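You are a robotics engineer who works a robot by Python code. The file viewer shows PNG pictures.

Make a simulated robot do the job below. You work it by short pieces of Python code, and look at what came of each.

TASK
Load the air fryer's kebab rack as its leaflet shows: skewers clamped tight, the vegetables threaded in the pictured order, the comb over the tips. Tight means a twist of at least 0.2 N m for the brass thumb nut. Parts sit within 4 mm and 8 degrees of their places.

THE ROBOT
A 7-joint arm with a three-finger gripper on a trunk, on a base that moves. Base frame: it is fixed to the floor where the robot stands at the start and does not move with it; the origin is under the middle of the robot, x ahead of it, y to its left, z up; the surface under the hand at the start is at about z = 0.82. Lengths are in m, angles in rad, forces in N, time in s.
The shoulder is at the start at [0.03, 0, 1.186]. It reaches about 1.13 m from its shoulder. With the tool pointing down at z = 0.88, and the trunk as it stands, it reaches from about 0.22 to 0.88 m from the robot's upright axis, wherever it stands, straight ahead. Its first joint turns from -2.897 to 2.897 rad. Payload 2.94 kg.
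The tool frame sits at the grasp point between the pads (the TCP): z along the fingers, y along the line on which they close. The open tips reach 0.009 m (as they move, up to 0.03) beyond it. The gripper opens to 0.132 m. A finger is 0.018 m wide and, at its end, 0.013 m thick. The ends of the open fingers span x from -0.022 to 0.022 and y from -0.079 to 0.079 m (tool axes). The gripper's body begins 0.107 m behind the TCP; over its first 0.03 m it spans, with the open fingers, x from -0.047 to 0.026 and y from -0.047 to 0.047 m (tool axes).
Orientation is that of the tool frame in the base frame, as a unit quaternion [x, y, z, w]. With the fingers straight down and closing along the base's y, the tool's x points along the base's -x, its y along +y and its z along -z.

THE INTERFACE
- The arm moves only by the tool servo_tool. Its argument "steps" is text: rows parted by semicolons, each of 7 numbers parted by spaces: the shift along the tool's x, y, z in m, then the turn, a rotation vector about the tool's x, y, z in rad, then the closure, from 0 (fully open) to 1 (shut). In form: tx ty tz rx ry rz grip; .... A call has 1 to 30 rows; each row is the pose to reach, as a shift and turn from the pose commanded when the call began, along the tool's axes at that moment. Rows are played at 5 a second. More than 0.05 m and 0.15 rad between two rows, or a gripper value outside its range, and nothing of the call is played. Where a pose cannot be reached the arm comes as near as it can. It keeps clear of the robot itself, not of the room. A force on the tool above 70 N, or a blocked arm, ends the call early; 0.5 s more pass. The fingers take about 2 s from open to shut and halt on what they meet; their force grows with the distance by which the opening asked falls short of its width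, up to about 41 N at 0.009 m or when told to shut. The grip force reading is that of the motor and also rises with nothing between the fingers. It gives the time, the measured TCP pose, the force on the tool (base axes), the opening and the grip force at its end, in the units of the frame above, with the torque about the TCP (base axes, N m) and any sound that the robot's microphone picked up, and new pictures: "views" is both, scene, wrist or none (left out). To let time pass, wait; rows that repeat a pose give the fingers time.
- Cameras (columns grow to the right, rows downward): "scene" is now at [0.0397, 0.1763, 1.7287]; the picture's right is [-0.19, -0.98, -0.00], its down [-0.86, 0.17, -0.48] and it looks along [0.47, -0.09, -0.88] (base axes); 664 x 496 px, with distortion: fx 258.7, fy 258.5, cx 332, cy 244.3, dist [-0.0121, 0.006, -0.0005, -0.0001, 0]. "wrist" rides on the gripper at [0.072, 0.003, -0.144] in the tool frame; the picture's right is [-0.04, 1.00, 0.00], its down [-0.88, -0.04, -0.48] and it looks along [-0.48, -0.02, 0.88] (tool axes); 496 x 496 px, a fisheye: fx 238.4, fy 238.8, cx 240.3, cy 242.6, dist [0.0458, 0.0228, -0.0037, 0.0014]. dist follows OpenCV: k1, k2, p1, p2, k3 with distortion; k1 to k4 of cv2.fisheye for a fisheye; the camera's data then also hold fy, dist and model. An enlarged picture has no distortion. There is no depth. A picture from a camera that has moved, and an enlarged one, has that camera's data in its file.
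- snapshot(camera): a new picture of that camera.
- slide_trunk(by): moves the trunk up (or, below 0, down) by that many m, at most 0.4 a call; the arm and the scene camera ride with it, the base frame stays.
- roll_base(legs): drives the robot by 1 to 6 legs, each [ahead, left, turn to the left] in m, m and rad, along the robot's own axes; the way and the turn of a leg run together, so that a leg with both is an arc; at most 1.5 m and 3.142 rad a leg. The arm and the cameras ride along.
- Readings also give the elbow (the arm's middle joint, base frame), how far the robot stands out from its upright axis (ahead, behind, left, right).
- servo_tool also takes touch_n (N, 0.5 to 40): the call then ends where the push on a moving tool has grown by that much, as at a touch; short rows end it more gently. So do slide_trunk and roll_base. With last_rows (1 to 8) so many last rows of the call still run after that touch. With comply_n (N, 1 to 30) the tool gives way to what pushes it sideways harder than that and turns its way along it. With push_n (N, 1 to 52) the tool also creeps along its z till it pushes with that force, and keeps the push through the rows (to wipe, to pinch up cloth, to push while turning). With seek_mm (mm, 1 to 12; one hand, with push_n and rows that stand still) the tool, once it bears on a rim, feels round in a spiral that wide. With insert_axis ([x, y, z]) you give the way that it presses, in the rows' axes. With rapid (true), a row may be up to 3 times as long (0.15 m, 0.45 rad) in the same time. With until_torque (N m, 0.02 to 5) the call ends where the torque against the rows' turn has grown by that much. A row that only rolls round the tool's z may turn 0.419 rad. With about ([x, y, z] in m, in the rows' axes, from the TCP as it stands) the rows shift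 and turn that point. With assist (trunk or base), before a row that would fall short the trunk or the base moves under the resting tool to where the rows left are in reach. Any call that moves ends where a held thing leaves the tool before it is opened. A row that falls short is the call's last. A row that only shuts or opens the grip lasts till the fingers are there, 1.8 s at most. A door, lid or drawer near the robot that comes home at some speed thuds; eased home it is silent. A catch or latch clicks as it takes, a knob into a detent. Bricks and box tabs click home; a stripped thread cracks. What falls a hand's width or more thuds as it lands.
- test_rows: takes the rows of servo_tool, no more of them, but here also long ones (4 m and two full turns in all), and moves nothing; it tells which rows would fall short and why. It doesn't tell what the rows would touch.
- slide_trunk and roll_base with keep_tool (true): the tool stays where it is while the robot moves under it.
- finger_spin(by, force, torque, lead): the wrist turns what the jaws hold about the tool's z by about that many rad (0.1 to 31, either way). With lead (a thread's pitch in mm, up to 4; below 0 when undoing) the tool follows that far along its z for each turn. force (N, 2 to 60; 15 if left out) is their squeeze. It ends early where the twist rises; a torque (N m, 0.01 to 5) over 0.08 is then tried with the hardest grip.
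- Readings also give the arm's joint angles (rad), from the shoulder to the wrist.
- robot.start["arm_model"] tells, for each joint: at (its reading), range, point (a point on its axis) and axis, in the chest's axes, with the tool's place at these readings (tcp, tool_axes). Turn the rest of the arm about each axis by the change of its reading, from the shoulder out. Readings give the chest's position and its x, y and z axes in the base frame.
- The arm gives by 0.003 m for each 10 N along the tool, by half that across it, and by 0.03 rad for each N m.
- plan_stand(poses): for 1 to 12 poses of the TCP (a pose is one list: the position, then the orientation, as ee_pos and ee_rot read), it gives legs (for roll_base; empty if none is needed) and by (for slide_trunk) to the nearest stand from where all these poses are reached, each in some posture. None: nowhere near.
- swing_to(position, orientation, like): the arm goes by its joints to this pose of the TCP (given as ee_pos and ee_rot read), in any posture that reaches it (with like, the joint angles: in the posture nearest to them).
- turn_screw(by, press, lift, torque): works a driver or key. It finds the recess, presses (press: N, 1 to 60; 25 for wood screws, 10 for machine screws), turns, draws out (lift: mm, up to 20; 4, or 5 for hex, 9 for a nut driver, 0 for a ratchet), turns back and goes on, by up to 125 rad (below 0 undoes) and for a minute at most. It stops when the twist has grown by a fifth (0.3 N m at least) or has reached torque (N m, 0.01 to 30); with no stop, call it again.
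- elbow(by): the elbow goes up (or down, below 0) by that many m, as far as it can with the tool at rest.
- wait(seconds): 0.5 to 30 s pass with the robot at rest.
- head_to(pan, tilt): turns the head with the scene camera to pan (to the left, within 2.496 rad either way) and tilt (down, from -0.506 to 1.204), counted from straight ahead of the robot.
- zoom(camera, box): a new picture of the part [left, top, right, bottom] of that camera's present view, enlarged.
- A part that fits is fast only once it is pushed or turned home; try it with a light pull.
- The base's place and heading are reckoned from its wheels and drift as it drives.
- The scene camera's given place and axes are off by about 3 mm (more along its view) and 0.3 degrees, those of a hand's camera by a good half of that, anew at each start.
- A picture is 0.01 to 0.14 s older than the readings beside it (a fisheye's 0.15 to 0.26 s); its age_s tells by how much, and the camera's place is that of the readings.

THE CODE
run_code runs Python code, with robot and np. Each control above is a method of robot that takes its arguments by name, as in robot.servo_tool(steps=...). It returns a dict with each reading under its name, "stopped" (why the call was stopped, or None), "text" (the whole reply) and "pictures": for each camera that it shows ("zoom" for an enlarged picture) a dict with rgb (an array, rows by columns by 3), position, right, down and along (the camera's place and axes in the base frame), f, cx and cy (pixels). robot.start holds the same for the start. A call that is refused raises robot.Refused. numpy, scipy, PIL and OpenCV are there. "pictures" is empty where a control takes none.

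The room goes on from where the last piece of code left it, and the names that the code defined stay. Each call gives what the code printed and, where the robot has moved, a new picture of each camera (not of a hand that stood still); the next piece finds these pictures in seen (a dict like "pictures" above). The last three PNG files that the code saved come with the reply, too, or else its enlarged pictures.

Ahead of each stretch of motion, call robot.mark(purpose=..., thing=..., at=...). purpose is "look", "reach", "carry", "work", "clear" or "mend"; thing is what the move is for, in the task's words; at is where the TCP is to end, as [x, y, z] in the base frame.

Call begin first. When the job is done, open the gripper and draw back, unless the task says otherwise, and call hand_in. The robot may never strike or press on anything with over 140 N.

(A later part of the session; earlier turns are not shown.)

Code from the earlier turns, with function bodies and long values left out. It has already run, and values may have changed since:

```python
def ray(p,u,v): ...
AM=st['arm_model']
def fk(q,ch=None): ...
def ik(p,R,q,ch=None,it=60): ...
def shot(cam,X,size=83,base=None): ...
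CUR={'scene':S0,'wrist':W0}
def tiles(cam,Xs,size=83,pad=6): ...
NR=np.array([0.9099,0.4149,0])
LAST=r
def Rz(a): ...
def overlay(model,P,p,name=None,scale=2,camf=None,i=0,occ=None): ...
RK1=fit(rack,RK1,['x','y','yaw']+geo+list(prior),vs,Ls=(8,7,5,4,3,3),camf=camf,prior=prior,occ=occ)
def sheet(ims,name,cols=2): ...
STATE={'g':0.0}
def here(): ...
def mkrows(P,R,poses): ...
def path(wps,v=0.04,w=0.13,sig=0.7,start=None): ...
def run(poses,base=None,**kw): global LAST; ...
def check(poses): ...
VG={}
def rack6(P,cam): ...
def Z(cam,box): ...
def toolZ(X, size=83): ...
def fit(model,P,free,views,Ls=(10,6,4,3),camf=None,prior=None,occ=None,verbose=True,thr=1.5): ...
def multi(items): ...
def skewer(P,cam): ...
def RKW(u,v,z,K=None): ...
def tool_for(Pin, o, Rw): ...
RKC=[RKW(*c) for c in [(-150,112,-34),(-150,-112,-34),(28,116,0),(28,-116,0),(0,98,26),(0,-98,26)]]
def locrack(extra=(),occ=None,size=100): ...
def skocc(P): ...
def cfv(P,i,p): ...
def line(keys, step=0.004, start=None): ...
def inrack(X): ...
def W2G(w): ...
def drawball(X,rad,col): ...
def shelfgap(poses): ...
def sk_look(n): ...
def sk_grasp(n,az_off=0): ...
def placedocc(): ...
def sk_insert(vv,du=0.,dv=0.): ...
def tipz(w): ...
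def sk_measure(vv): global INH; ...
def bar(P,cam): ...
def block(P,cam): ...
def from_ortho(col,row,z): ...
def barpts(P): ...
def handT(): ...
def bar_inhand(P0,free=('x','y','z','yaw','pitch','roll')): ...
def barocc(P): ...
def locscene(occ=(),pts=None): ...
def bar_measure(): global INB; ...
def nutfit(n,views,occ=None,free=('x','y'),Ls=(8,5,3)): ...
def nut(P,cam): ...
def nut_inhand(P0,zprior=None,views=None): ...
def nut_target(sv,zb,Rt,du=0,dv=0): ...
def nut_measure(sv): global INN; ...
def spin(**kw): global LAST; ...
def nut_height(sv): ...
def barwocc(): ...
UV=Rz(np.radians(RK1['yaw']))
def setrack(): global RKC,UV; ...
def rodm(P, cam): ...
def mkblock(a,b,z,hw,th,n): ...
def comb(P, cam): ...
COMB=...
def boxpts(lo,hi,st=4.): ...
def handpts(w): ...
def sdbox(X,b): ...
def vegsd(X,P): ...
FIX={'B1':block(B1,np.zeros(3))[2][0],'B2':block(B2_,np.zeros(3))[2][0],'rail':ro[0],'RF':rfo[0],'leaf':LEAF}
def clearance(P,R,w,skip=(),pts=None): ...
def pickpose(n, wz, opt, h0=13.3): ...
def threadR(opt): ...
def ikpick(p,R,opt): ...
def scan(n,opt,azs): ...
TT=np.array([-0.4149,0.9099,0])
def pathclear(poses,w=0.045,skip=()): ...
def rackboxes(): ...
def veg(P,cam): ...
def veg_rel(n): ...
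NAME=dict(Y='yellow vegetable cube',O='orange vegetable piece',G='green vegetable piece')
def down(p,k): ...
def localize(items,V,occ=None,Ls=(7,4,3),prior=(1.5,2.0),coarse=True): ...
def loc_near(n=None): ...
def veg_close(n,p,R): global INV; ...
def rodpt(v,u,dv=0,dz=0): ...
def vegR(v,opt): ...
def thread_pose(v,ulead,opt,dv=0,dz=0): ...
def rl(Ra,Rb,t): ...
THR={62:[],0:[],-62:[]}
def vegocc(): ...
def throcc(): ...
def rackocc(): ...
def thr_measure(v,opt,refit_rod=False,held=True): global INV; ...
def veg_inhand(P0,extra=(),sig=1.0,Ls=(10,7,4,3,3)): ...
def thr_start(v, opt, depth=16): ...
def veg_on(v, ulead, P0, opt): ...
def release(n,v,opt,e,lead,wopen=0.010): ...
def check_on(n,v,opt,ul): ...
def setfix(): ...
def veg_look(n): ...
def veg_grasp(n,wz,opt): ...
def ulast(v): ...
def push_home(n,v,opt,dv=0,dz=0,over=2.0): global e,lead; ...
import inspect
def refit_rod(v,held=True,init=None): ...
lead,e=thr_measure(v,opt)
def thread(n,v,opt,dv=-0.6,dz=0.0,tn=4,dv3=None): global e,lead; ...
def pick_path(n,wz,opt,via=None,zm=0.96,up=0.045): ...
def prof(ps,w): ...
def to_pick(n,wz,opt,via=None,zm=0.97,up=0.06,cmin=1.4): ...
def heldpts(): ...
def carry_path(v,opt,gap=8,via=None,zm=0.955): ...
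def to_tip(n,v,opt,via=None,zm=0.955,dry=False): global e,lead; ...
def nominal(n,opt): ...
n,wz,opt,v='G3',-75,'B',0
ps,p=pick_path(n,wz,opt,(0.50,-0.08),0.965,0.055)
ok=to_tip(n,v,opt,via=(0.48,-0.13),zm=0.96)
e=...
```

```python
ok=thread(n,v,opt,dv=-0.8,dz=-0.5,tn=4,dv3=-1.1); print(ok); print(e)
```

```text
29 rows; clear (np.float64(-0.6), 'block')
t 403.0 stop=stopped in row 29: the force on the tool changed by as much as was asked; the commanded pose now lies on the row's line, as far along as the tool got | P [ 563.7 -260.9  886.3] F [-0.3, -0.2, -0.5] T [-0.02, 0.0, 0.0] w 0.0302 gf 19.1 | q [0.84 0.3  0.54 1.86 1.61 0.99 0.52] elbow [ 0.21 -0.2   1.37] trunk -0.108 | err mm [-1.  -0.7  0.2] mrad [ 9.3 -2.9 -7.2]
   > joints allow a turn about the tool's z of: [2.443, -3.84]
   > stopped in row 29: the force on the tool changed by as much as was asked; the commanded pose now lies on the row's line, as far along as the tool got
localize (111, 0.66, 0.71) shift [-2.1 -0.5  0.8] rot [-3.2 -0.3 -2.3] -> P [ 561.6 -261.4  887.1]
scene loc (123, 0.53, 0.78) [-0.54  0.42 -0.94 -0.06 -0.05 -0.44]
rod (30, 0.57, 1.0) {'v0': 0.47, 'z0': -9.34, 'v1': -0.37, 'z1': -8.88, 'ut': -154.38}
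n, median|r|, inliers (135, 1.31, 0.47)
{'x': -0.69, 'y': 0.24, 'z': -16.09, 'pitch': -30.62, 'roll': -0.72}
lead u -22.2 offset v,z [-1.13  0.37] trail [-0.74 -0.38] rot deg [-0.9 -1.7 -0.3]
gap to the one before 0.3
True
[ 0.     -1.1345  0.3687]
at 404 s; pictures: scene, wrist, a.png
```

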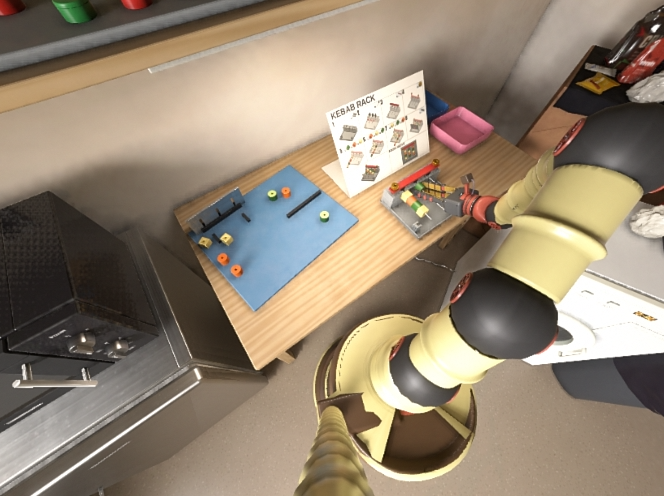

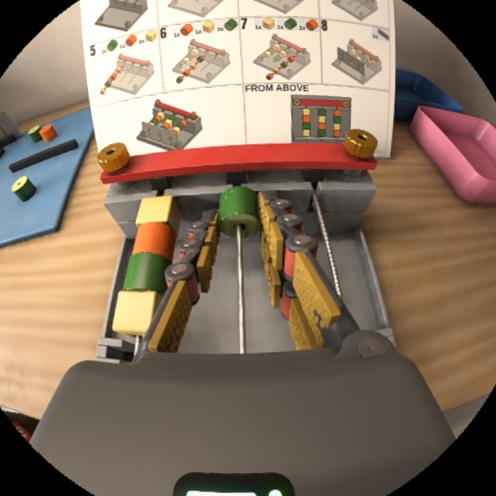

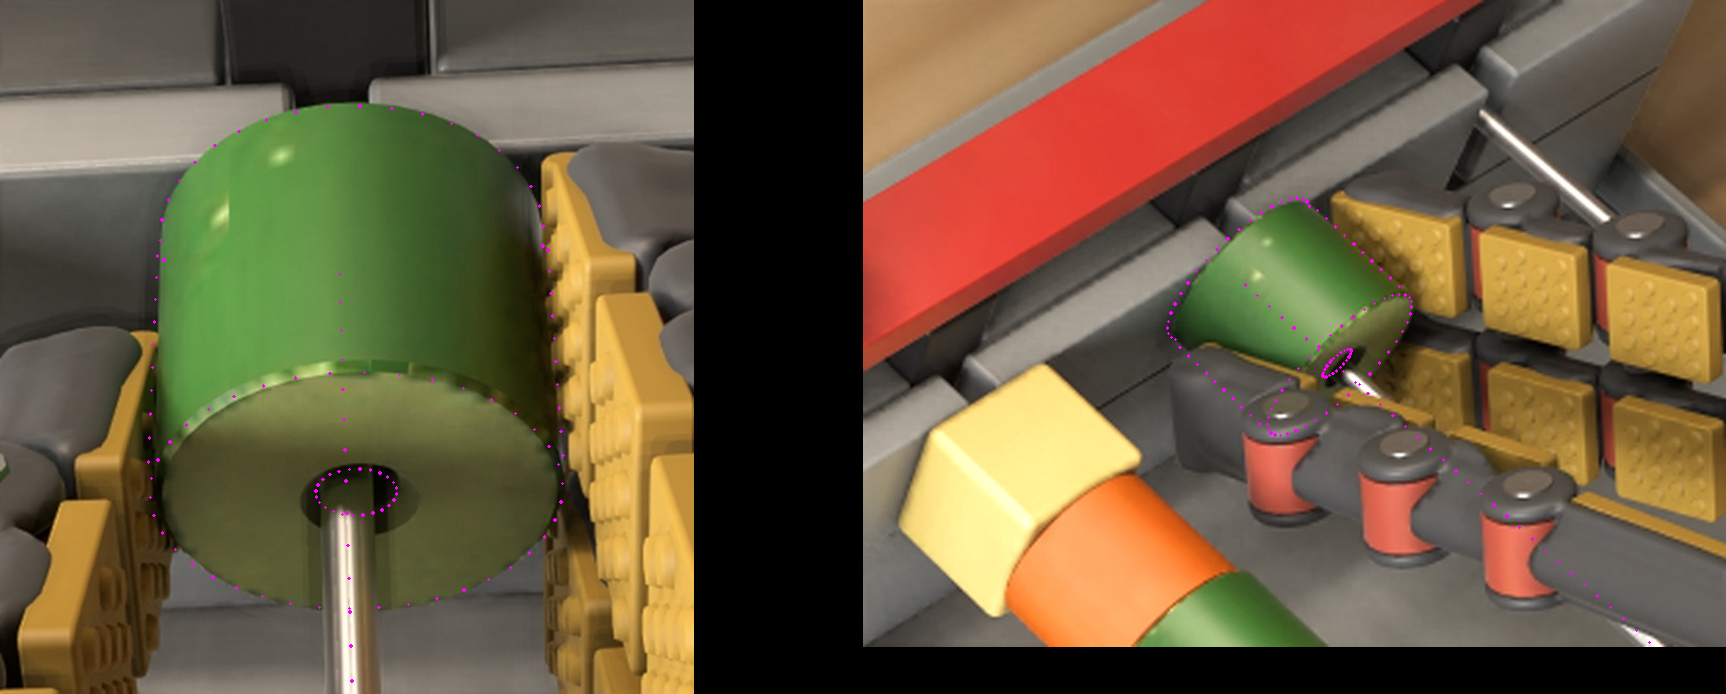

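```python
release(n,v,opt,np.array([0,-0.6,0.2]),lead,wopen=0.008); print(THR[0])
```

```text
t 405.3 stop=None | P [ 562.4 -259.2  885.5] F [-0.2, -0.8, 0.2] T [0.0, -0.01, 0.01] w 0.0397 gf 0.1 | q [0.84 0.3  0.54 1.86 1.61 0.99 0.51] elbow [ 0.2  -0.2   1.38] trunk -0.108 | err mm [ 0.9  1.8 -0.5] mrad [2.8 3.5 2.9]
   > joints allow a turn about the tool's z of: [2.443, -3.84]
localize (105, 0.61, 0.69) shift [-1.2  0.7  0.8] rot [-1.9 -0.4 -2. ] -> P [ 561.1 -258.6  886.4]
scene loc (122, 0.54, 0.8) [-0.46  0.45 -0.91 -0.09 -0.04 -0.45]
n, median|r|, inliers (175, 1.02, 0.56)
G3 on skewer 0 lead u -23.7 {'x': 0.08, 'y': -0.35, 'z': 1.48}
[('G3', np.float64(-23.69288137486238), 25.5)]
at 411 s; pictures: scene, wrist, a.png
```

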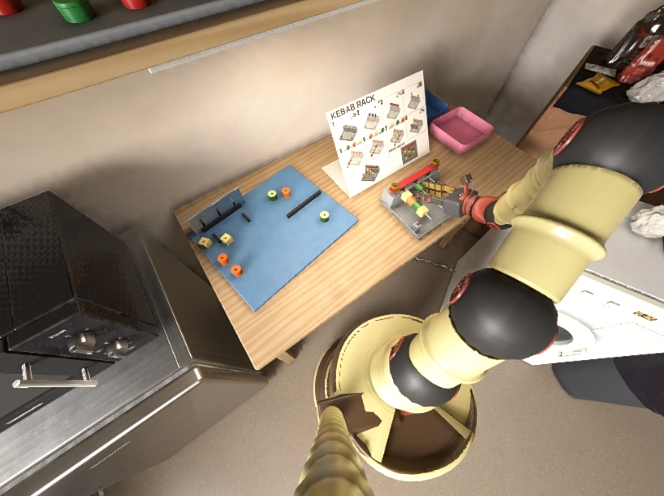

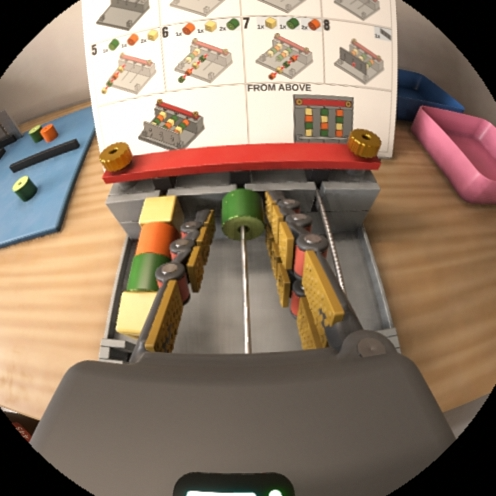

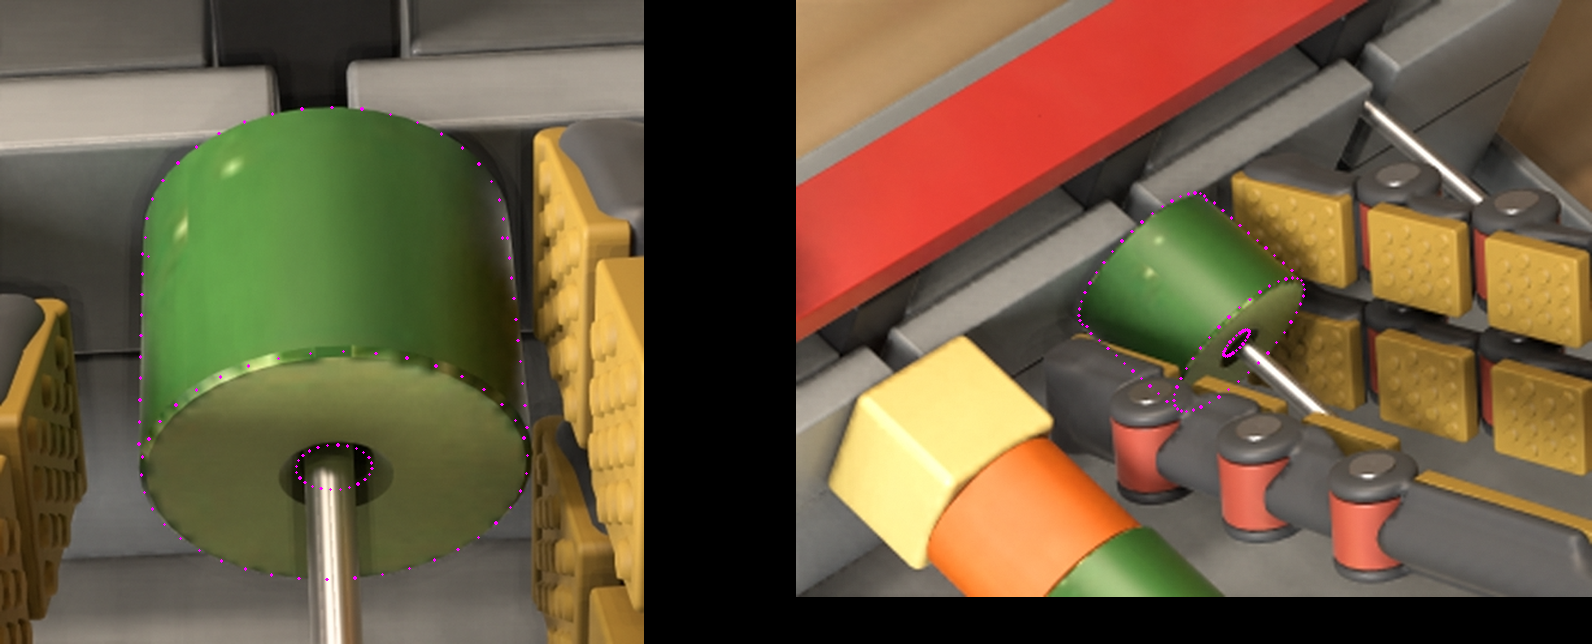

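```python
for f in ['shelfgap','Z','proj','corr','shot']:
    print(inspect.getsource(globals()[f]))
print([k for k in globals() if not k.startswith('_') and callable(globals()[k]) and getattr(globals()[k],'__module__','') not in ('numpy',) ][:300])
print(robot.start['pictures']['scene']['position'],CUR['scene']['position'])
z1=Z('scene',[0,170,280,380])
from PIL import Image
Image.fromarray(z1['rgb']).resize((1328,992),Image.BICUBIC).save('a.png')
s0=robot.start['pictures']['scene']; Image.fromarray(s0['rgb']).crop((0,170,280,380)).resize((1328,996),Image.BICUBIC).save('b.png')
```

```text
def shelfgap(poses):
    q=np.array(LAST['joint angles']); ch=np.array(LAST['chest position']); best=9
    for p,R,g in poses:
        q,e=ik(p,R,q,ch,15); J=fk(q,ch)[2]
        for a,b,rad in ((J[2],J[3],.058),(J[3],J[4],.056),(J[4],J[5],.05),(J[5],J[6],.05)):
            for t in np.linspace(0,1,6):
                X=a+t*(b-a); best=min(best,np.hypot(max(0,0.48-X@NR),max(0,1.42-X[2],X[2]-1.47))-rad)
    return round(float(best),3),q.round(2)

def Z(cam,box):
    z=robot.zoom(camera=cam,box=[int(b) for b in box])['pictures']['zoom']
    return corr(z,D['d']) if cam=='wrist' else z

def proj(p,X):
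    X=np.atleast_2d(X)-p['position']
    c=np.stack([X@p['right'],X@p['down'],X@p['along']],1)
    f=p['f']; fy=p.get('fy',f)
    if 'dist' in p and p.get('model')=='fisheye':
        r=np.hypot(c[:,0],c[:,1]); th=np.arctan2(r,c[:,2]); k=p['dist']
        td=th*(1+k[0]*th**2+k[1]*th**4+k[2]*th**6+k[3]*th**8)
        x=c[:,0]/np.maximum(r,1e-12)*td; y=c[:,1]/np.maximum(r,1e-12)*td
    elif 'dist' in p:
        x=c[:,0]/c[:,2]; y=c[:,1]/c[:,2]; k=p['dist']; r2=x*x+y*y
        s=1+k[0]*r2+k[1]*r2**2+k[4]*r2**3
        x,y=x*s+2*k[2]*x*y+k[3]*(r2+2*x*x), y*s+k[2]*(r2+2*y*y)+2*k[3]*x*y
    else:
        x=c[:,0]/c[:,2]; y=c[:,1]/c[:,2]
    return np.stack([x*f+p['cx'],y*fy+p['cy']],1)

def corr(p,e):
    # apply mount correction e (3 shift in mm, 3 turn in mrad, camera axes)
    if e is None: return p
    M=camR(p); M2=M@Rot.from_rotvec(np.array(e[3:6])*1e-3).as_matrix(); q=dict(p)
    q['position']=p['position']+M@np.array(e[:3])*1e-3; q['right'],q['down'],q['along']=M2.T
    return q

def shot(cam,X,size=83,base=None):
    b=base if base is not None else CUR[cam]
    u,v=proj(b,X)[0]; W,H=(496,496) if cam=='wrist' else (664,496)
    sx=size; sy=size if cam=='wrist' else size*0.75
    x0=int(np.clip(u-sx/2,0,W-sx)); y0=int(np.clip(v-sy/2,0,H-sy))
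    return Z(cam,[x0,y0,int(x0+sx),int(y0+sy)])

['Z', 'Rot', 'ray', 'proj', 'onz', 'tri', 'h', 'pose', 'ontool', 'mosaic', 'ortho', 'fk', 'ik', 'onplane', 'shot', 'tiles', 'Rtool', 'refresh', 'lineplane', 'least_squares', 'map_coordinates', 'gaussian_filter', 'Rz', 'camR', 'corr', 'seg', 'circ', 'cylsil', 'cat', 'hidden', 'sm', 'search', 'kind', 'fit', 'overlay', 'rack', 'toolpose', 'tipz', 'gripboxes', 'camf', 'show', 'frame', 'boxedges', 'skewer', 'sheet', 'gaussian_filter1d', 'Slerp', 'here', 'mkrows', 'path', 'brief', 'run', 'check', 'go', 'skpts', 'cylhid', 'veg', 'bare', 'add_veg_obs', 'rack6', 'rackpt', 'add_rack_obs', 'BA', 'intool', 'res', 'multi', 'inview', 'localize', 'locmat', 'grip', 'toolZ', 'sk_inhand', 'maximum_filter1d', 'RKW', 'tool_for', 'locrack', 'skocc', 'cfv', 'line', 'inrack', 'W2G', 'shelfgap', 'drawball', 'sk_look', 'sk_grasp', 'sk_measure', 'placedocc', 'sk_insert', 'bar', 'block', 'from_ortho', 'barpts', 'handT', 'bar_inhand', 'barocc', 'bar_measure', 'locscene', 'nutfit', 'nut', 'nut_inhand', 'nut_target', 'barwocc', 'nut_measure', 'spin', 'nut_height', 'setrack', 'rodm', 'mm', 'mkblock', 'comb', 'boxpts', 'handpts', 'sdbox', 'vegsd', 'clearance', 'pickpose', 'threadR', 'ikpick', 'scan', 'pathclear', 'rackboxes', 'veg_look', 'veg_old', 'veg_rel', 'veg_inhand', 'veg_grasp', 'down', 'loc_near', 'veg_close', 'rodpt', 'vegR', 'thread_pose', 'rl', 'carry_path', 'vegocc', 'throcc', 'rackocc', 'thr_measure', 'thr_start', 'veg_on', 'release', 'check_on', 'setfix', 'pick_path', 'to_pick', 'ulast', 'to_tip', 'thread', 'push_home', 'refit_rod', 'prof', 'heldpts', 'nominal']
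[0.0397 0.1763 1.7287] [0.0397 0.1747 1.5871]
at 414 s; pictures: a.png, b.png
```

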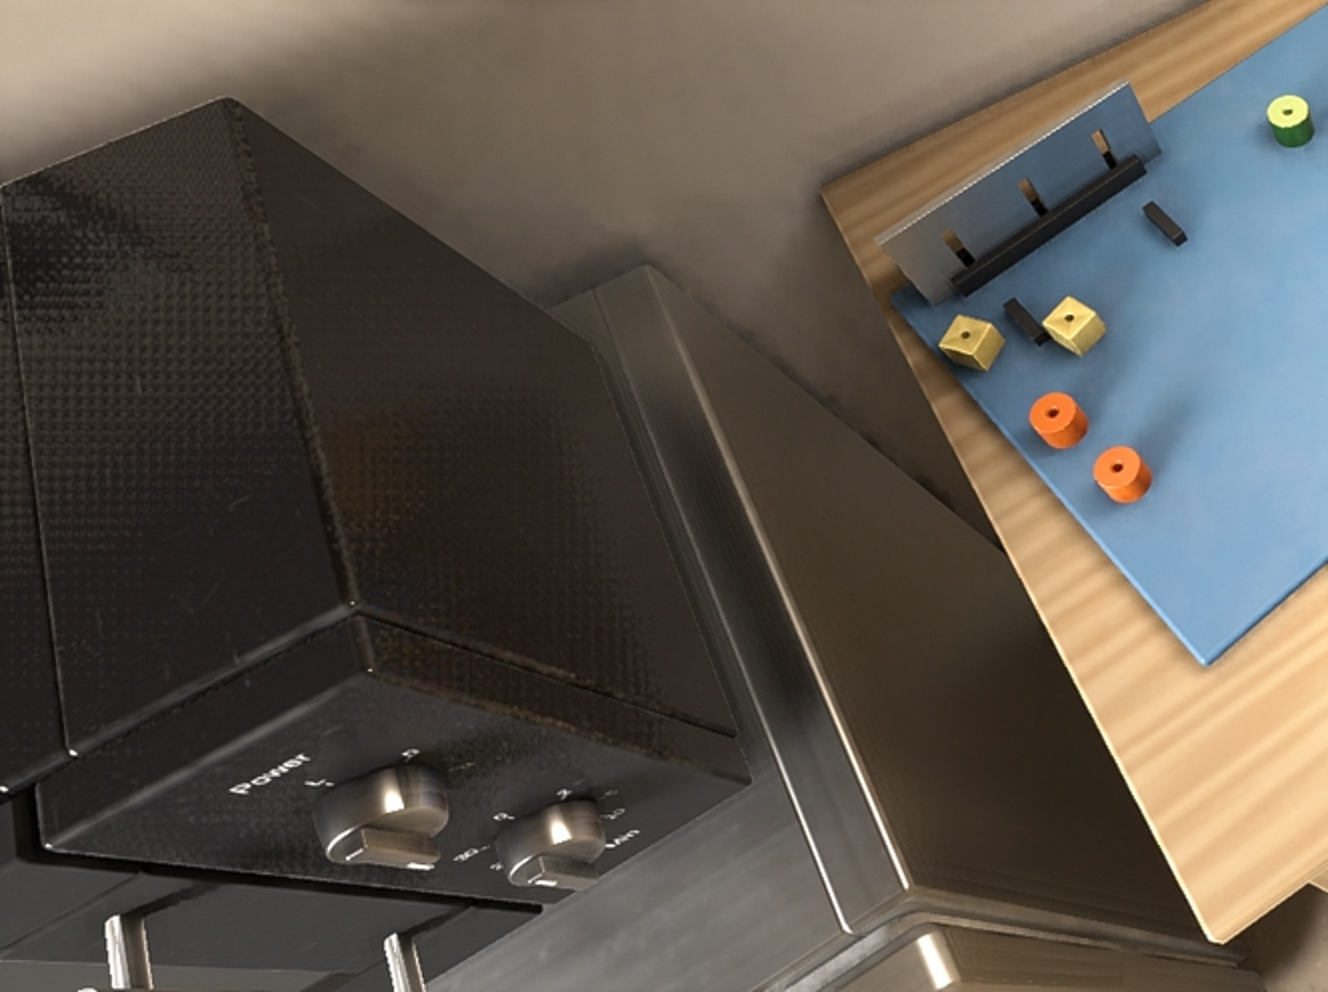

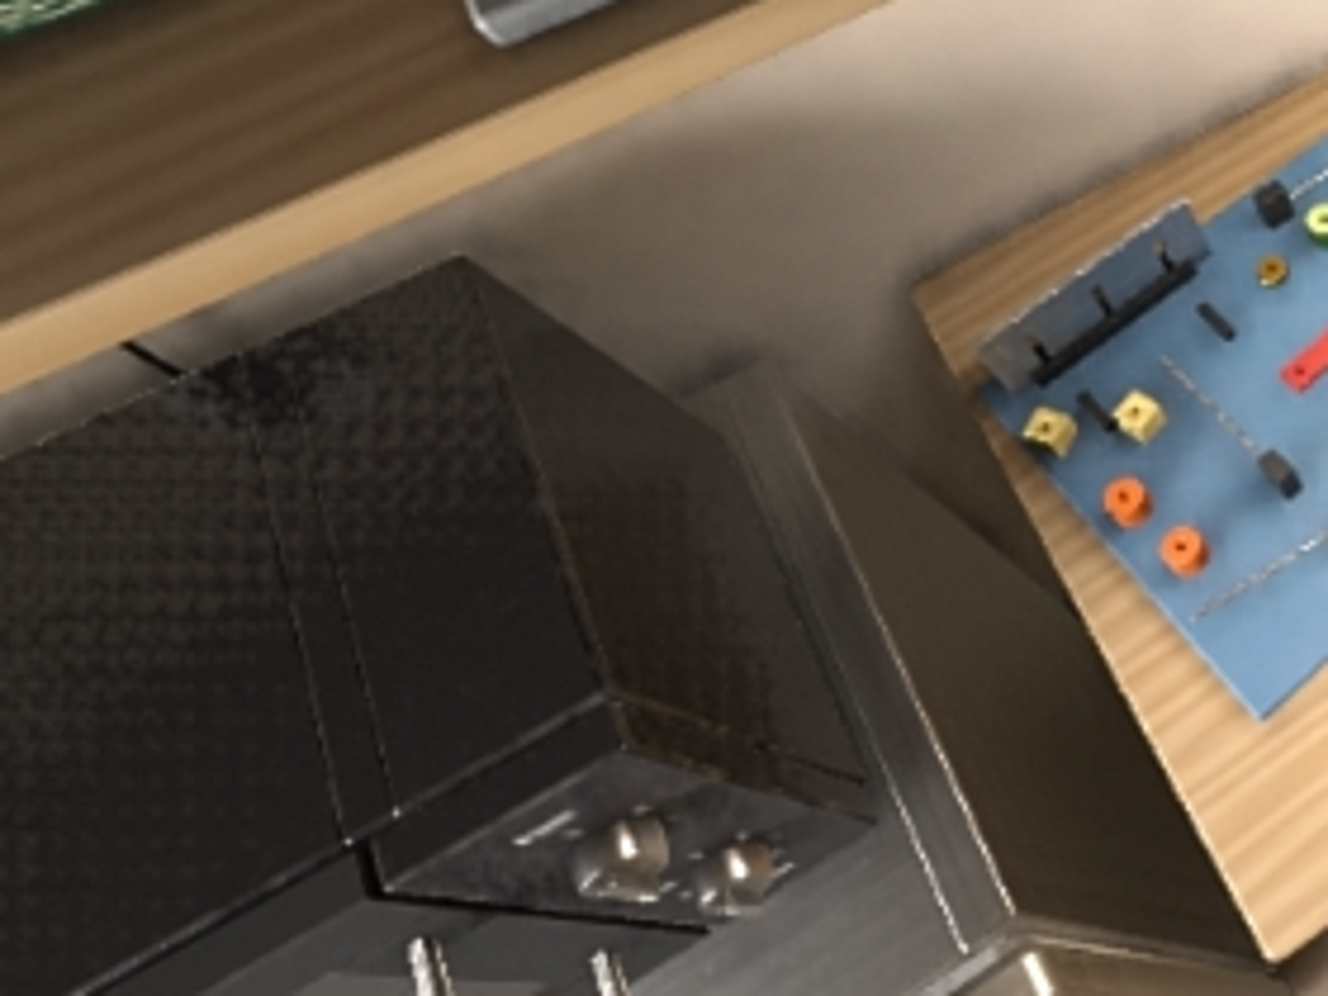

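```python
print(z1['rgb'].shape)
k1=z1['rgb'].shape[1]/1328; k0=280/1328
pairs={'mw top back':((228,98),(462,255)),'mw top front':((368,672),(624,748)),'mw seam':((353,603),(604,690)),'mw bot front':((751,782),(876,823)),'cab front':((908,887),(1014,914)),'cab back':((648,266),(770,362)),'table back':((821,191),(912,290)),'table front':((1220,942),(1272,962))}
for k,(a,b) in pairs.items():
    d1=ray(z1,(a[0]+.5)*k1-.5,(a[1]+.5)*k1-.5); d0=ray(s0,(b[0]+.5)*k0-.5,170+(b[1]+.5)*k0-.5)
    d1=np.array(d1[-1] if isinstance(d1,tuple) else d1).ravel(); d0=np.array(d0[-1] if isinstance(d0,tuple) else d0).ravel()
    t=np.linalg.lstsq(np.stack([d1,-d0],1),s0['position']-z1['position'],rcond=None)[0]; X1=z1['position']+t[0]*d1; X0=s0['position']+t[1]*d0; X=(X1+X0)/2
    print(k,X.round(3),'nr %.3f t %.3f'%(X@NR,X@TT),'miss %.1f'%(np.linalg.norm(X1-X0)*1e3))
```

```text
(498, 664, 3)
mw top back [0.565 0.756 1.116] nr 0.828 t 0.453 miss 0.8
mw top front [0.245 0.609 1.115] nr 0.476 t 0.453 miss 0.6
mw seam [0.279 0.629 1.108] nr 0.515 t 0.457 miss 0.3
mw bot front [0.252 0.623 0.842] nr 0.488 t 0.462 miss 1.7
cab front [0.175 0.527 0.846] nr 0.378 t 0.407 miss 1.8
cab back [0.623 0.724 0.864] nr 0.868 t 0.400 miss 1.7
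table back [0.702 0.635 0.824] nr 0.902 t 0.287 miss 0.0
table front [0.125 0.386 0.73 ] nr 0.274 t 0.300 miss 3.4
at 414 s; pictures: none, as the robot has not moved
```

```python
o_,R_,_,_=FIX['mw']; FIX['mw']=(o_,R_,(0.44,0.448,0.8),(0.9,0.9,1.122)); FIX['cab']=(o_,R_,(0.36,0.395,0.0),(0.9,0.9,0.87))
def armgap(poses,show_q=False):
    q=np.array(LAST['joint angles']); ch=np.array(LAST['chest position']); best=(9,None); Q=[]
    for p,R,g in poses:
        q,e_=ik(p,R,q,ch,15); J=fk(q,ch)[2]; Q.append(q.round(2))
        for i,(a,b,rad) in enumerate(((J[3],J[4],.056),(J[4],J[5],.06),(J[5],J[6],.06),(J[6],p-R[:,2]*.2,.05))):
            X=a+np.linspace(0,1,8)[:,None]*(b-a)
            for k in('mw','cab','leaf','comb'):
                d=sdbox(X,FIX[k]).min()-rad
                if d<best[0]: best=(round(float(d),3),k,i)
    if show_q: print(np.array(Q))
    return best
n,opt,v='Y2','A',0; wz=VG[n]['yaw']; setfix()
ps,p=pick_path(n,wz,opt,(0.47,0.05),0.99,0.065); print(len(ps),[(float(a),b) for a,b in prof(ps,0.04)],shelfgap(ps),armgap(ps,True))
print(np.array([p for p,R,g in ps]).round(3)); print(np.array([R[:,2] for p,R,g in ps]).round(2))
pp,RR=pickpose('Y1',VG['Y1']['yaw'],'A'); print(armgap(ps+[(pp,RR,0)]),shelfgap(ps+[(pp,RR,0)]))
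```

```text
[[ 0.84  0.29  0.53  1.87  1.6   0.98  0.53]
 [ 0.85  0.26  0.51  1.89  1.57  0.99  0.58]
 [ 0.85  0.22  0.48  1.91  1.54  0.99  0.63]
 [ 0.83  0.15  0.48  1.98  1.57  0.94  0.66]
 [ 0.76  0.04  0.5   2.08  1.67  0.86  0.66]
 [ 0.68 -0.06  0.51  2.18  1.79  0.77  0.68]
 [ 0.57 -0.16  0.51  2.27  1.92  0.65  0.69]
 [ 0.43 -0.26  0.52  2.33  2.09  0.53  0.7 ]
 [ 0.26 -0.37  0.55  2.36  2.31  0.37  0.67]
 [ 0.07 -0.56  0.72  2.28  2.69  0.16  0.5 ]
 [-0.13 -1.24  1.42  1.88  2.7  -0.29  0.65]
 [-0.32 -1.35  1.57  1.75  2.51 -0.51  0.99]
 [-0.46 -1.31  1.66  1.62  2.42 -0.65  1.21]
 [-0.58 -1.16  1.66  1.5   2.37 -0.75  1.39]
 [-0.67 -1.01  1.66  1.37  2.36 -0.83  1.51]
 [-0.73 -0.86  1.66  1.22  2.38 -0.92  1.59]
 [-0.79 -0.7   1.64  1.06  2.42 -1.    1.66]
 [-0.83 -0.53  1.61  0.92  2.45 -1.07  1.71]
 [-0.87 -0.35  1.55  0.79  2.49 -1.15  1.75]
 [-0.9  -0.17  1.47  0.66  2.54 -1.22  1.79]
 [-0.92  0.01  1.37  0.55  2.58 -1.29  1.82]
 [-0.93  0.12  1.31  0.48  2.6  -1.33  1.84]
 [-0.94  0.15  1.31  0.47  2.6  -1.31  1.85]
 [-0.94  0.16  1.31  0.47  2.6  -1.31  1.86]]
24 [(1.7, 'thr0'), (1.7, 'thr0'), (11.6, 'thr0'), (24.5, 'thr0'), (27.3, 'nut1'), (25.5, 'nut1'), (28.6, 'nut1'), (43.3, 'nut1'), (76.0, 'nut1'), (111.9, 'nut1'), (119.4, 'G2'), (114.5, 'G2'), (106.9, 'G2'), (101.3, 'G2'), (104.9, 'G2'), (113.5, 'rail'), (115.4, 'rail'), (112.6, 'B1'), (85.4, 'Y2'), (60.9, 'Y2'), (49.0, 'Y2'), (32.5, 'Y2'), (16.6, 'Y2'), (11.0, 'Y2')] (0.145, array([-0.94,  0.16,  1.31,  0.47,  2.6 , -1.31,  1.86])) (0.081, 'mw', 2)
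[[ 0.56  -0.259  0.895]
 [ 0.556 -0.261  0.916]
 [ 0.552 -0.26   0.939]
 [ 0.545 -0.241  0.953]
 [ 0.535 -0.204  0.959]
 [ 0.525 -0.167  0.963]
 [ 0.516 -0.128  0.968]
 [ 0.506 -0.09   0.973]
 [ 0.496 -0.052  0.977]
 [ 0.486 -0.013  0.982]
 [ 0.477  0.024  0.987]
 [ 0.473  0.063  0.987]
 [ 0.477  0.102  0.982]
 [ 0.482  0.141  0.977]
 [ 0.487  0.18   0.971]
 [ 0.492  0.218  0.965]
 [ 0.497  0.258  0.959]
 [ 0.502  0.297  0.954]
 [ 0.507  0.335  0.948]
 [ 0.512  0.375  0.942]
 [ 0.517  0.413  0.936]
 [ 0.52   0.436  0.925]
 [ 0.521  0.44   0.909]
 [ 0.521  0.44   0.902]]
[[ 0.8   0.36 -0.49]
 [ 0.8   0.36 -0.49]
 [ 0.8   0.35 -0.49]
 [ 0.8   0.33 -0.5 ]
 [ 0.8   0.28 -0.53]
 [ 0.8   0.22 -0.55]
 [ 0.8   0.17 -0.58]
 [ 0.79  0.12 -0.61]
 [ 0.77  0.07 -0.63]
 [ 0.75  0.02 -0.66]
 [ 0.73 -0.03 -0.68]
 [ 0.7  -0.07 -0.71]
 [ 0.68 -0.11 -0.73]
 [ 0.65 -0.14 -0.75]
 [ 0.62 -0.18 -0.77]
 [ 0.59 -0.21 -0.78]
 [ 0.55 -0.23 -0.8 ]
 [ 0.52 -0.26 -0.82]
 [ 0.48 -0.29 -0.83]
 [ 0.44 -0.31 -0.84]
 [ 0.4  -0.33 -0.86]
 [ 0.37 -0.34 -0.86]
 [ 0.37 -0.34 -0.87]
 [ 0.37 -0.34 -0.87]]
(0.035, 'mw', 2) (0.145, array([-1.  ,  0.27,  1.27,  0.42,  2.57, -1.19,  1.7 ]))
at 414 s; pictures: none, as the robot has not moved
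```

```python
print(AM['range'] if 'range' in AM else [j['range'] for j in AM['joints']])
def pick_path(n,wz,opt,via=None,zm=0.96,up=0.045,roll=0):
    Ph,Rh=here(); p,R=pickpose(n,wz,opt); hov=p+[0,0,0.032]; U=UV[:,0]; g=W2G(2*VG[n]['r']*1e-3+0.013)
    a=Ph-U*0.012+[0,0,up]; c=hov+[0,0,0.03]; m=(a+c)/2; m[2]=zm
    if via is not None: m[:2]=via
    if not roll: return path([(a,Rh,None,0.025),(m,rl(Rh,R,0.5),g),(c,R),(hov,R,None,0.02)],sig=0.55,w=0.135),p
    RB=R@Rz(-roll); Rs=lambda s:rl(Rh,RB,s)@Rz(roll*s); W=[(a,Rh,None,0.025)]
    for s in (.17,.34,.5): W.append((a+(m-a)*s/.5,Rs(s),STATE['g']+(g-STATE['g'])*s/.5))
    for s in (.67,.84,1): W.append((m+(c-m)*(s-.5)/.5,Rs(s)))
    return path(W+[(hov,R,None,0.02)],sig=0.55,w=0.135),p
for roll in (np.pi,-np.pi):
    ps,p=pick_path(n,wz,opt,(0.49,0.08),0.99,0.065,roll); print(roll,len(ps),[(float(a),b) for a,b in prof(ps,0.04)],shelfgap(ps),armgap(ps,True))
```

```text
[[-2.86234, 2.86234], [-1.46608, 2.05949], [-0.45379, 1.65806], [0.03491, 2.56563], [-2.86234, 2.86234], [-2.00713, 2.00713], [-3.00197, 3.00197]]
[[ 0.84  0.29  0.53  1.87  1.6   0.98  0.53]
 [ 0.85  0.26  0.51  1.88  1.57  0.99  0.58]
 [ 0.85  0.22  0.48  1.91  1.53  0.99  0.63]
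 [ 0.83  0.17  0.46  1.96  1.5   0.95  0.72]
 [ 0.77  0.11  0.44  2.03  1.48  0.89  0.83]
 [ 0.69  0.05  0.41  2.09  1.45  0.82  0.97]
 [ 0.61  0.    0.37  2.16  1.42  0.75  1.12]
 [ 0.5  -0.04  0.33  2.22  1.38  0.65  1.3 ]
 [ 0.39 -0.07  0.27  2.28  1.31  0.56  1.52]
 [ 0.26 -0.08  0.2   2.33  1.2   0.47  1.78]
 [ 0.11 -0.07  0.1   2.39  1.01  0.37  2.15]
 [-0.03 -0.02 -0.02  2.43  0.68  0.31  2.65]
 [-0.18  0.05 -0.13  2.46  0.28  0.29  3.  ]
 [-0.31  0.1  -0.13  2.41 -0.09  0.32  3.  ]
 [-0.44  0.13 -0.07  2.31 -0.31  0.4   3.  ]
 [-0.54  0.13  0.06  2.17 -0.43  0.5   3.  ]
 [-0.64  0.07  0.31  1.94 -0.5   0.62  3.  ]
 [-0.72 -0.04  0.66  1.62 -0.5   0.78  3.  ]
 [-0.79 -0.14  1.04  1.21 -0.49  0.97  3.  ]
 [-0.85 -0.17  1.4   0.72 -0.5   1.18  3.  ]
 [-0.9  -0.02  1.66  0.13 -0.51  1.41  3.  ]
 [-0.89  0.12  1.66  0.03 -0.41  1.51  3.  ]
 [-0.91  0.11  1.66  0.03 -0.47  1.45  3.  ]
 [-0.9   0.13  1.66  0.03 -0.44  1.45  3.  ]]
3.141592653589793 24 [(1.7, 'thr0'), (1.7, 'thr0'), (11.0, 'thr0'), (22.8, 'thr0'), (26.6, 'nut1'), (20.7, 'nut1'), (15.3, 'nut1'), (37.1, 'nut1'), (71.4, 'nut1'), (105.0, 'nut1'), (114.9, 'G2'), (110.7, 'G2'), (103.0, 'G2'), (97.3, 'G2'), (100.1, 'G2'), (112.2, 'G2'), (107.7, 'rail'), (109.2, 'rail'), (81.6, 'Y2'), (59.4, 'Y2'), (48.9, 'Y2'), (32.1, 'Y2'), (16.5, 'Y2'), (11.0, 'Y2')] (0.098, array([-0.9 ,  0.13,  1.66,  0.03, -0.44,  1.45,  3.  ])) (0.099, 'mw', 1)
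[[ 0.84  0.29  0.53  1.87  1.6   0.98  0.53]
 [ 0.85  0.26  0.51  1.88  1.57  0.99  0.58]
 [ 0.86  0.23  0.48  1.9   1.53  0.99  0.62]
 [ 0.85  0.19  0.47  1.92  1.5   0.98  0.6 ]
 [ 0.83  0.16  0.48  1.94  1.48  0.97  0.51]
 [ 0.8   0.12  0.49  1.95  1.46  0.94  0.41]
 [ 0.77  0.08  0.5   1.97  1.45  0.92  0.31]
 [ 0.74  0.04  0.51  1.99  1.43  0.89  0.22]
 [ 0.71 -0.    0.52  2.01  1.41  0.85  0.13]
 [ 0.67 -0.04  0.53  2.03  1.4   0.81  0.05]
 [ 0.63 -0.08  0.54  2.05  1.38  0.78 -0.03]
 [ 0.59 -0.11  0.54  2.06  1.35  0.75 -0.1 ]
 [ 0.55 -0.14  0.55  2.07  1.32  0.72 -0.17]
 [ 0.5  -0.18  0.55  2.09  1.28  0.68 -0.23]
 [ 0.45 -0.21  0.55  2.1   1.25  0.64 -0.28]
 [ 0.39 -0.24  0.55  2.11  1.21  0.6  -0.33]
 [ 0.34 -0.26  0.54  2.13  1.16  0.55 -0.36]
 [ 0.28 -0.27  0.53  2.14  1.09  0.52 -0.38]
 [ 0.22 -0.28  0.51  2.15  1.02  0.48 -0.39]
 [ 0.16 -0.28  0.48  2.16  0.93  0.45 -0.39]
 [ 0.09 -0.28  0.45  2.18  0.82  0.42 -0.36]
 [ 0.03 -0.27  0.42  2.19  0.7   0.39 -0.32]
 [-0.04 -0.25  0.38  2.21  0.56  0.37 -0.26]
 [-0.11 -0.22  0.34  2.22  0.41  0.36 -0.18]
 [-0.18 -0.19  0.32  2.21  0.26  0.36 -0.12]
 [-0.24 -0.16  0.3   2.19  0.12  0.37 -0.07]
 [-0.3  -0.13  0.29  2.17 -0.01  0.38 -0.02]
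 [-0.36 -0.1   0.29  2.14 -0.12  0.41  0.01]
 [-0.41 -0.07  0.29  2.11 -0.22  0.44  0.03]
 [-0.47 -0.04  0.29  2.08 -0.31  0.47  0.02]
 [-0.52 -0.01  0.28  2.05 -0.36  0.51 -0.01]
 [-0.56  0.03  0.28  2.01 -0.4   0.56 -0.07]
 [-0.6   0.08  0.27  1.97 -0.43  0.6  -0.13]
 [-0.64  0.12  0.26  1.93 -0.46  0.65 -0.2 ]
 [-0.68  0.16  0.25  1.89 -0.48  0.69 -0.28]
 [-0.72  0.21  0.24  1.85 -0.51  0.73 -0.36]
 [-0.75  0.25  0.23  1.81 -0.53  0.78 -0.44]
 [-0.79  0.3   0.21  1.77 -0.54  0.82 -0.54]
 [-0.81  0.35  0.2   1.72 -0.54  0.87 -0.64]
 [-0.84  0.4   0.18  1.67 -0.55  0.92 -0.75]
 [-0.87  0.45  0.17  1.62 -0.56  0.97 -0.85]
 [-0.89  0.5   0.15  1.56 -0.57  1.02 -0.96]
 [-0.92  0.55  0.14  1.51 -0.58  1.06 -1.06]
 [-0.93  0.59  0.14  1.48 -0.6   1.08 -1.12]
 [-0.94  0.61  0.15  1.48 -0.61  1.06 -1.11]
 [-0.94  0.61  0.15  1.48 -0.61  1.05 -1.1 ]]
-3.141592653589793 46 [(1.7, 'thr0'), (1.7, 'thr0'), (11.2, 'thr0'), (24.2, 'thr0'), (28.6, 'thr0'), (30.2, 'nut1'), (26.9, 'nut1'), (24.8, 'nut1'), (23.0, 'nut1'), (20.2, 'nut1'), (23.0, 'nut1'), (28.1, 'nut1'), (40.4, 'nut1'), (56.5, 'nut1'), (74.1, 'nut1'), (92.5, 'nut1'), (106.1, 'nut1'), (118.1, 'nut1'), (121.5, 'G2'), (116.8, 'G2'), (114.1, 'G2'), (113.3, 'G2'), (111.3, 'G2'), (108.2, 'G2'), (103.2, 'G2'), (99.2, 'G2'), (97.5, 'G2'), (97.9, 'G2'), (100.9, 'G2'), (106.7, 'G2'), (114.7, 'rail'), (109.7, 'rail'), (107.1, 'rail'), (106.2, 'rail'), (109.1, 'rail'), (113.2, 'Y2'), (100.0, 'Y2'), (87.2, 'Y2'), (75.4, 'Y2'), (64.9, 'Y2'), (56.0, 'Y2'), (48.4, 'Y2'), (41.7, 'Y2'), (31.3, 'Y2'), (16.5, 'Y2'), (11.0, 'Y2')] (0.061, array([-0.94,  0.61,  0.15,  1.48, -0.61,  1.05, -1.1 ])) (0.081, 'mw', 2)
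at 414 s; pictures: none, as the robot has not moved
```

```python
def pick_path(n,wz,opt,via=None,zm=0.96,up=0.045,roll=0):
    Ph,Rh=here(); p,R=pickpose(n,wz,opt); hov=p+[0,0,0.032]; U=UV[:,0]; g=W2G(2*VG[n]['r']*1e-3+0.013)
    a=Ph-U*0.012+[0,0,up]; c=hov+[0,0,0.03]; m=(a+c)/2; m[2]=zm
    if via is not None: m[:2]=via
    if not roll: return path([(a,Rh,None,0.025),(m,rl(Rh,R,0.5),g),(c,R),(hov,R,None,0.02)],sig=0.55,w=0.135),p
    RB=R@Rz(-roll); Rs=lambda s:rl(Rh,RB,s)@Rz(roll*s); W=[(a,Rh,None,0.025)]
    for s in (.17,.34,.5): W.append((a+(m-a)*s/.5,Rs(s),STATE['g']+(g-STATE['g'])*s/.5))
    for s in (.67,.84,1): W.append((m+(c-m)*(s-.5)/.5,Rs(s)))
    return path(W+[(hov,R,None,0.02)],sig=0.55,w=0.24),p
ps,p=pick_path(n,wz,opt,(0.50,0.08),0.995,0.075,-np.pi); print(len(ps),[(float(a),b) for a,b in prof(ps,0.04)],shelfgap(ps),armgap(ps))
print(check(ps))
```

```text
29 [(1.7, 'thr0'), (1.7, 'thr0'), (11.5, 'thr0'), (30.5, 'thr0'), (39.2, 'nut1'), (30.3, 'nut1'), (25.7, 'nut1'), (28.1, 'nut1'), (39.2, 'nut1'), (63.4, 'nut1'), (91.8, 'nut1'), (113.4, 'nut1'), (122.2, 'G2'), (116.1, 'G2'), (111.4, 'G2'), (104.9, 'G2'), (99.9, 'G2'), (100.6, 'G2'), (109.5, 'G2'), (110.5, 'rail'), (106.8, 'rail'), (112.3, 'rail'), (97.4, 'Y2'), (75.5, 'Y2'), (57.9, 'Y2'), (44.8, 'Y2'), (31.4, 'Y2'), (16.4, 'Y2'), (11.0, 'Y2')] (0.06, array([-0.94,  0.61,  0.15,  1.48, -0.61,  1.05, -1.1 ])) (0.081, 'mw', 2)
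29 rows: every row is in reach
True
at 417 s; pictures: scene, wrist
```

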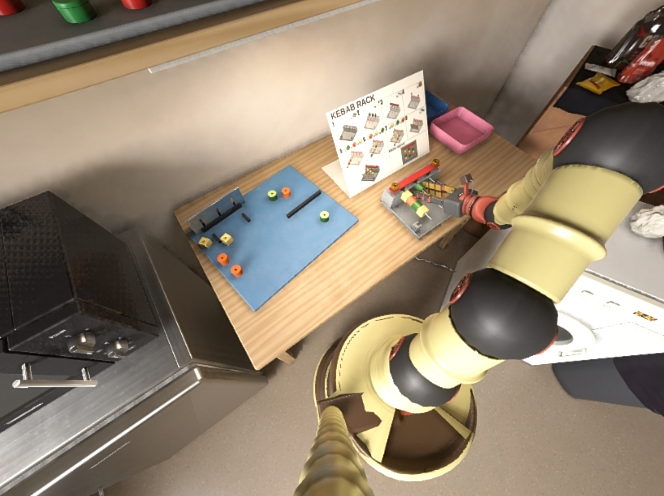

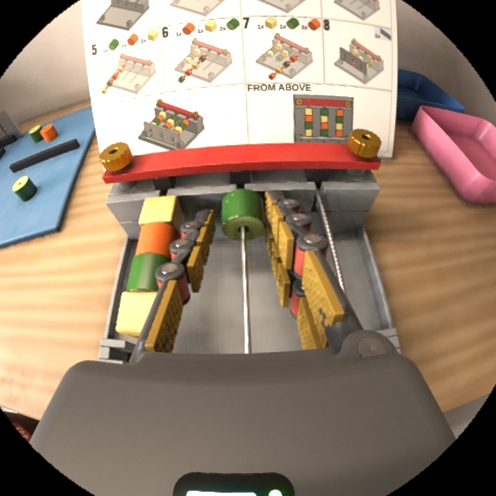

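```python
Ph,Rh=here()
rows=np.array([[float(x) for x in r.split()] for r in mkrows(Ph,Rh,ps).split(';')]); print(np.linalg.norm(rows[:,3:6],axis=1).round(2)); print(np.linalg.norm(np.diff(rows[:,3:6],axis=0),axis=1).round(2))
```

```text
[0.   0.   0.   0.06 0.25 0.49 0.72 0.96 1.18 1.42 1.65 1.89 2.11 2.35 2.58 2.81 3.04 3.26 3.49 3.71 3.92 4.14 4.35 4.55 4.73 4.9  5.   5.01 5.01]
[0.   0.   0.06 0.19 0.23 0.24 0.23 0.23 0.24 0.24 0.24 0.23 0.24 0.24 0.24 0.24 0.24 0.25 0.26 0.28 0.29 0.33 0.4  0.48 0.55 0.4  0.06 0.  ]
at 417 s; pictures: none, as the robot has not moved
```

```python
robot.mark(purpose='reach',thing=NAME[n[0]],at=list(p))
try:
    r=run(ps,rapid=True)
except robot.Refused as ex:
    print('refused',ex); r=None
if r is not None and r['stopped'] is None: print(veg_look(n))
```

```text
t 423.6 stop=None | P [520.6 440.4 900.5] F [0.4, -1.0, 0.2] T [0.03, -0.03, 0.02] w 0.0397 gf 0.0 | q [-0.94  0.56  0.22  1.47 -0.62  1.05 -1.1 ] elbow [0.21 0.25 1.36] trunk -0.108 | err mm [-0.1  0.7 -2. ] mrad [-3.2 -4.9  9.1]
   > joints allow a turn about the tool's z of: [4.014, -1.92]
localize (385, 0.91, 0.6) shift [-0.4 -0.2 -0.9] rot [ 1.8 -3.  -1.8] -> P [520.2 440.2 899.5]
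n, median|r|, inliers (96, 0.87, 0.66)
Y2 change [0.04, -0.05, -0.26]
True
at 428 s; pictures: scene, wrist, a.png
```

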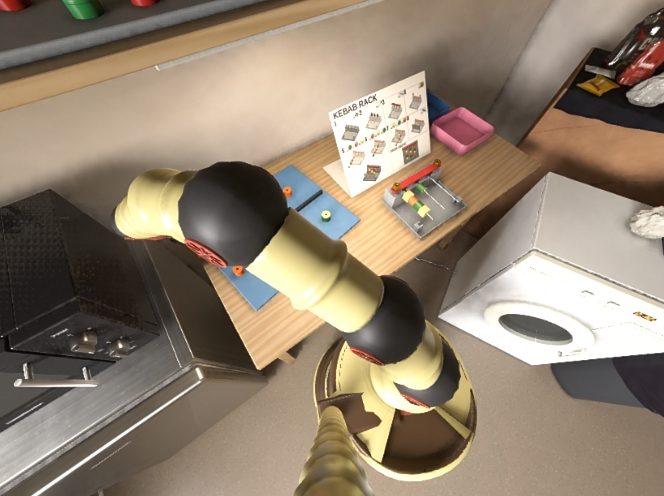

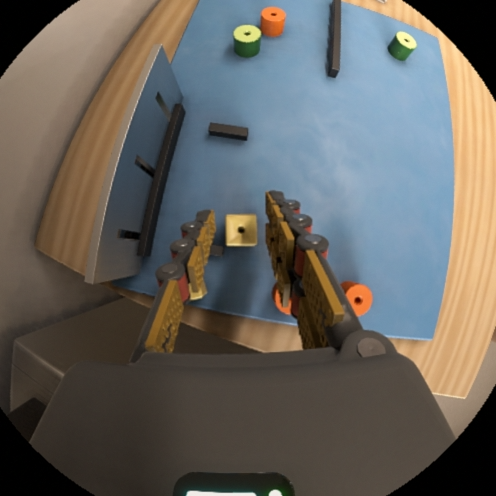

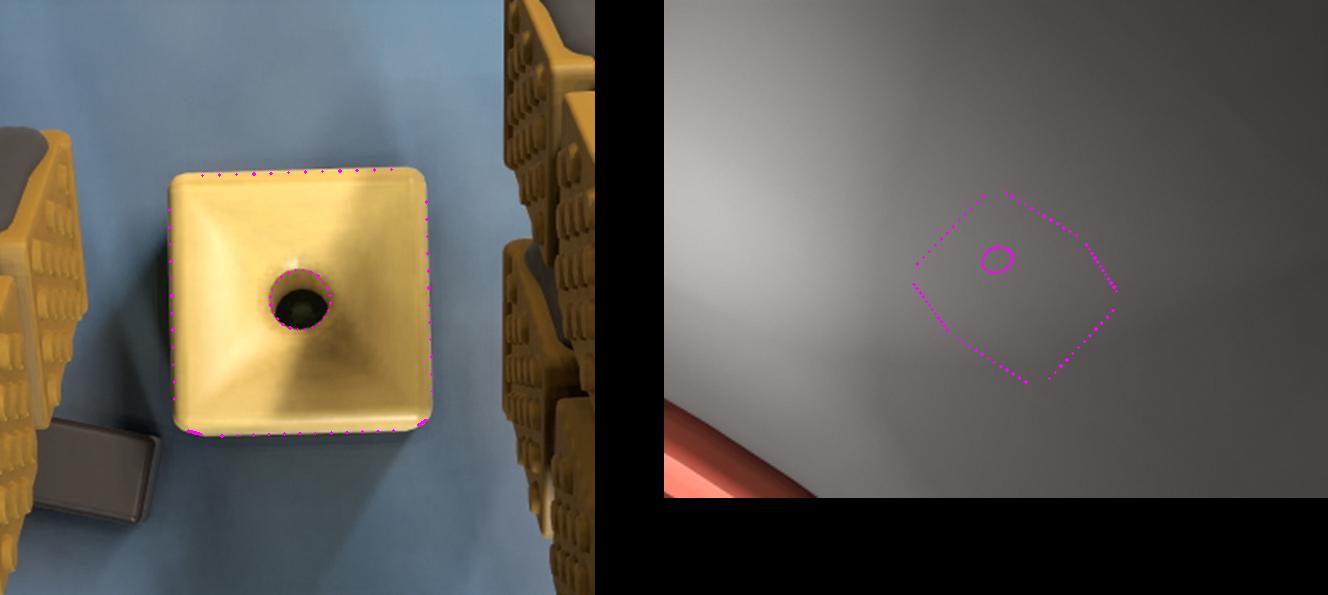

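```python
print(COMB)
Vs=tiles('scene',RKC,70); old=dict(RK1)
Q=fit(rack6,RK1,['x','y','yaw'],[Vs],Ls=(5,3,3),occ=[rackocc()]); print([round(float(Q[k]-old[k]),2) for k in('x','y','yaw')],Q['_sd'])
CV1=[Z('wrist',b) for b in ([120,35,203,118],[100,100,183,183],[85,160,168,243],[75,210,158,293])]
sheet([overlay(comb,COMB,p,scale=0.9) for p in CV1],'a.png')
s=shot('scene',RKW(-70,0,-10),100); overlay(rack6,Q,s,'b.png',scale=1.8)
```

```text
{'x': np.float64(628.3361185275152), 'y': np.float64(457.7010030414518), 'z': np.float64(911.7991828642727), 'yaw': np.float64(123.90091076181024), 'hl': np.float64(99.93357096425959), 'hw': np.float64(3.8911431871006843), 'H': np.float64(81.06887423488038), 'sw': np.float64(3.926130303150397), 'sd': np.float64(23.174694106355215), '_sd': {'x': 0.36, 'y': 0.18, 'z': 0.45, 'yaw': 0.05, 'hl': 0.08, 'hw': 0.06, 'H': 0.25, 'sw': 0.06, 'sd': 0.24}, '_q': (530, 0.28, 0.95)}
n, median|r|, inliers (177, 0.43, 0.88)
[-0.01, -0.06, -0.08] {'x': 0.09, 'y': 0.1, 'yaw': 0.04}
at 433 s; pictures: a.png, b.png
```

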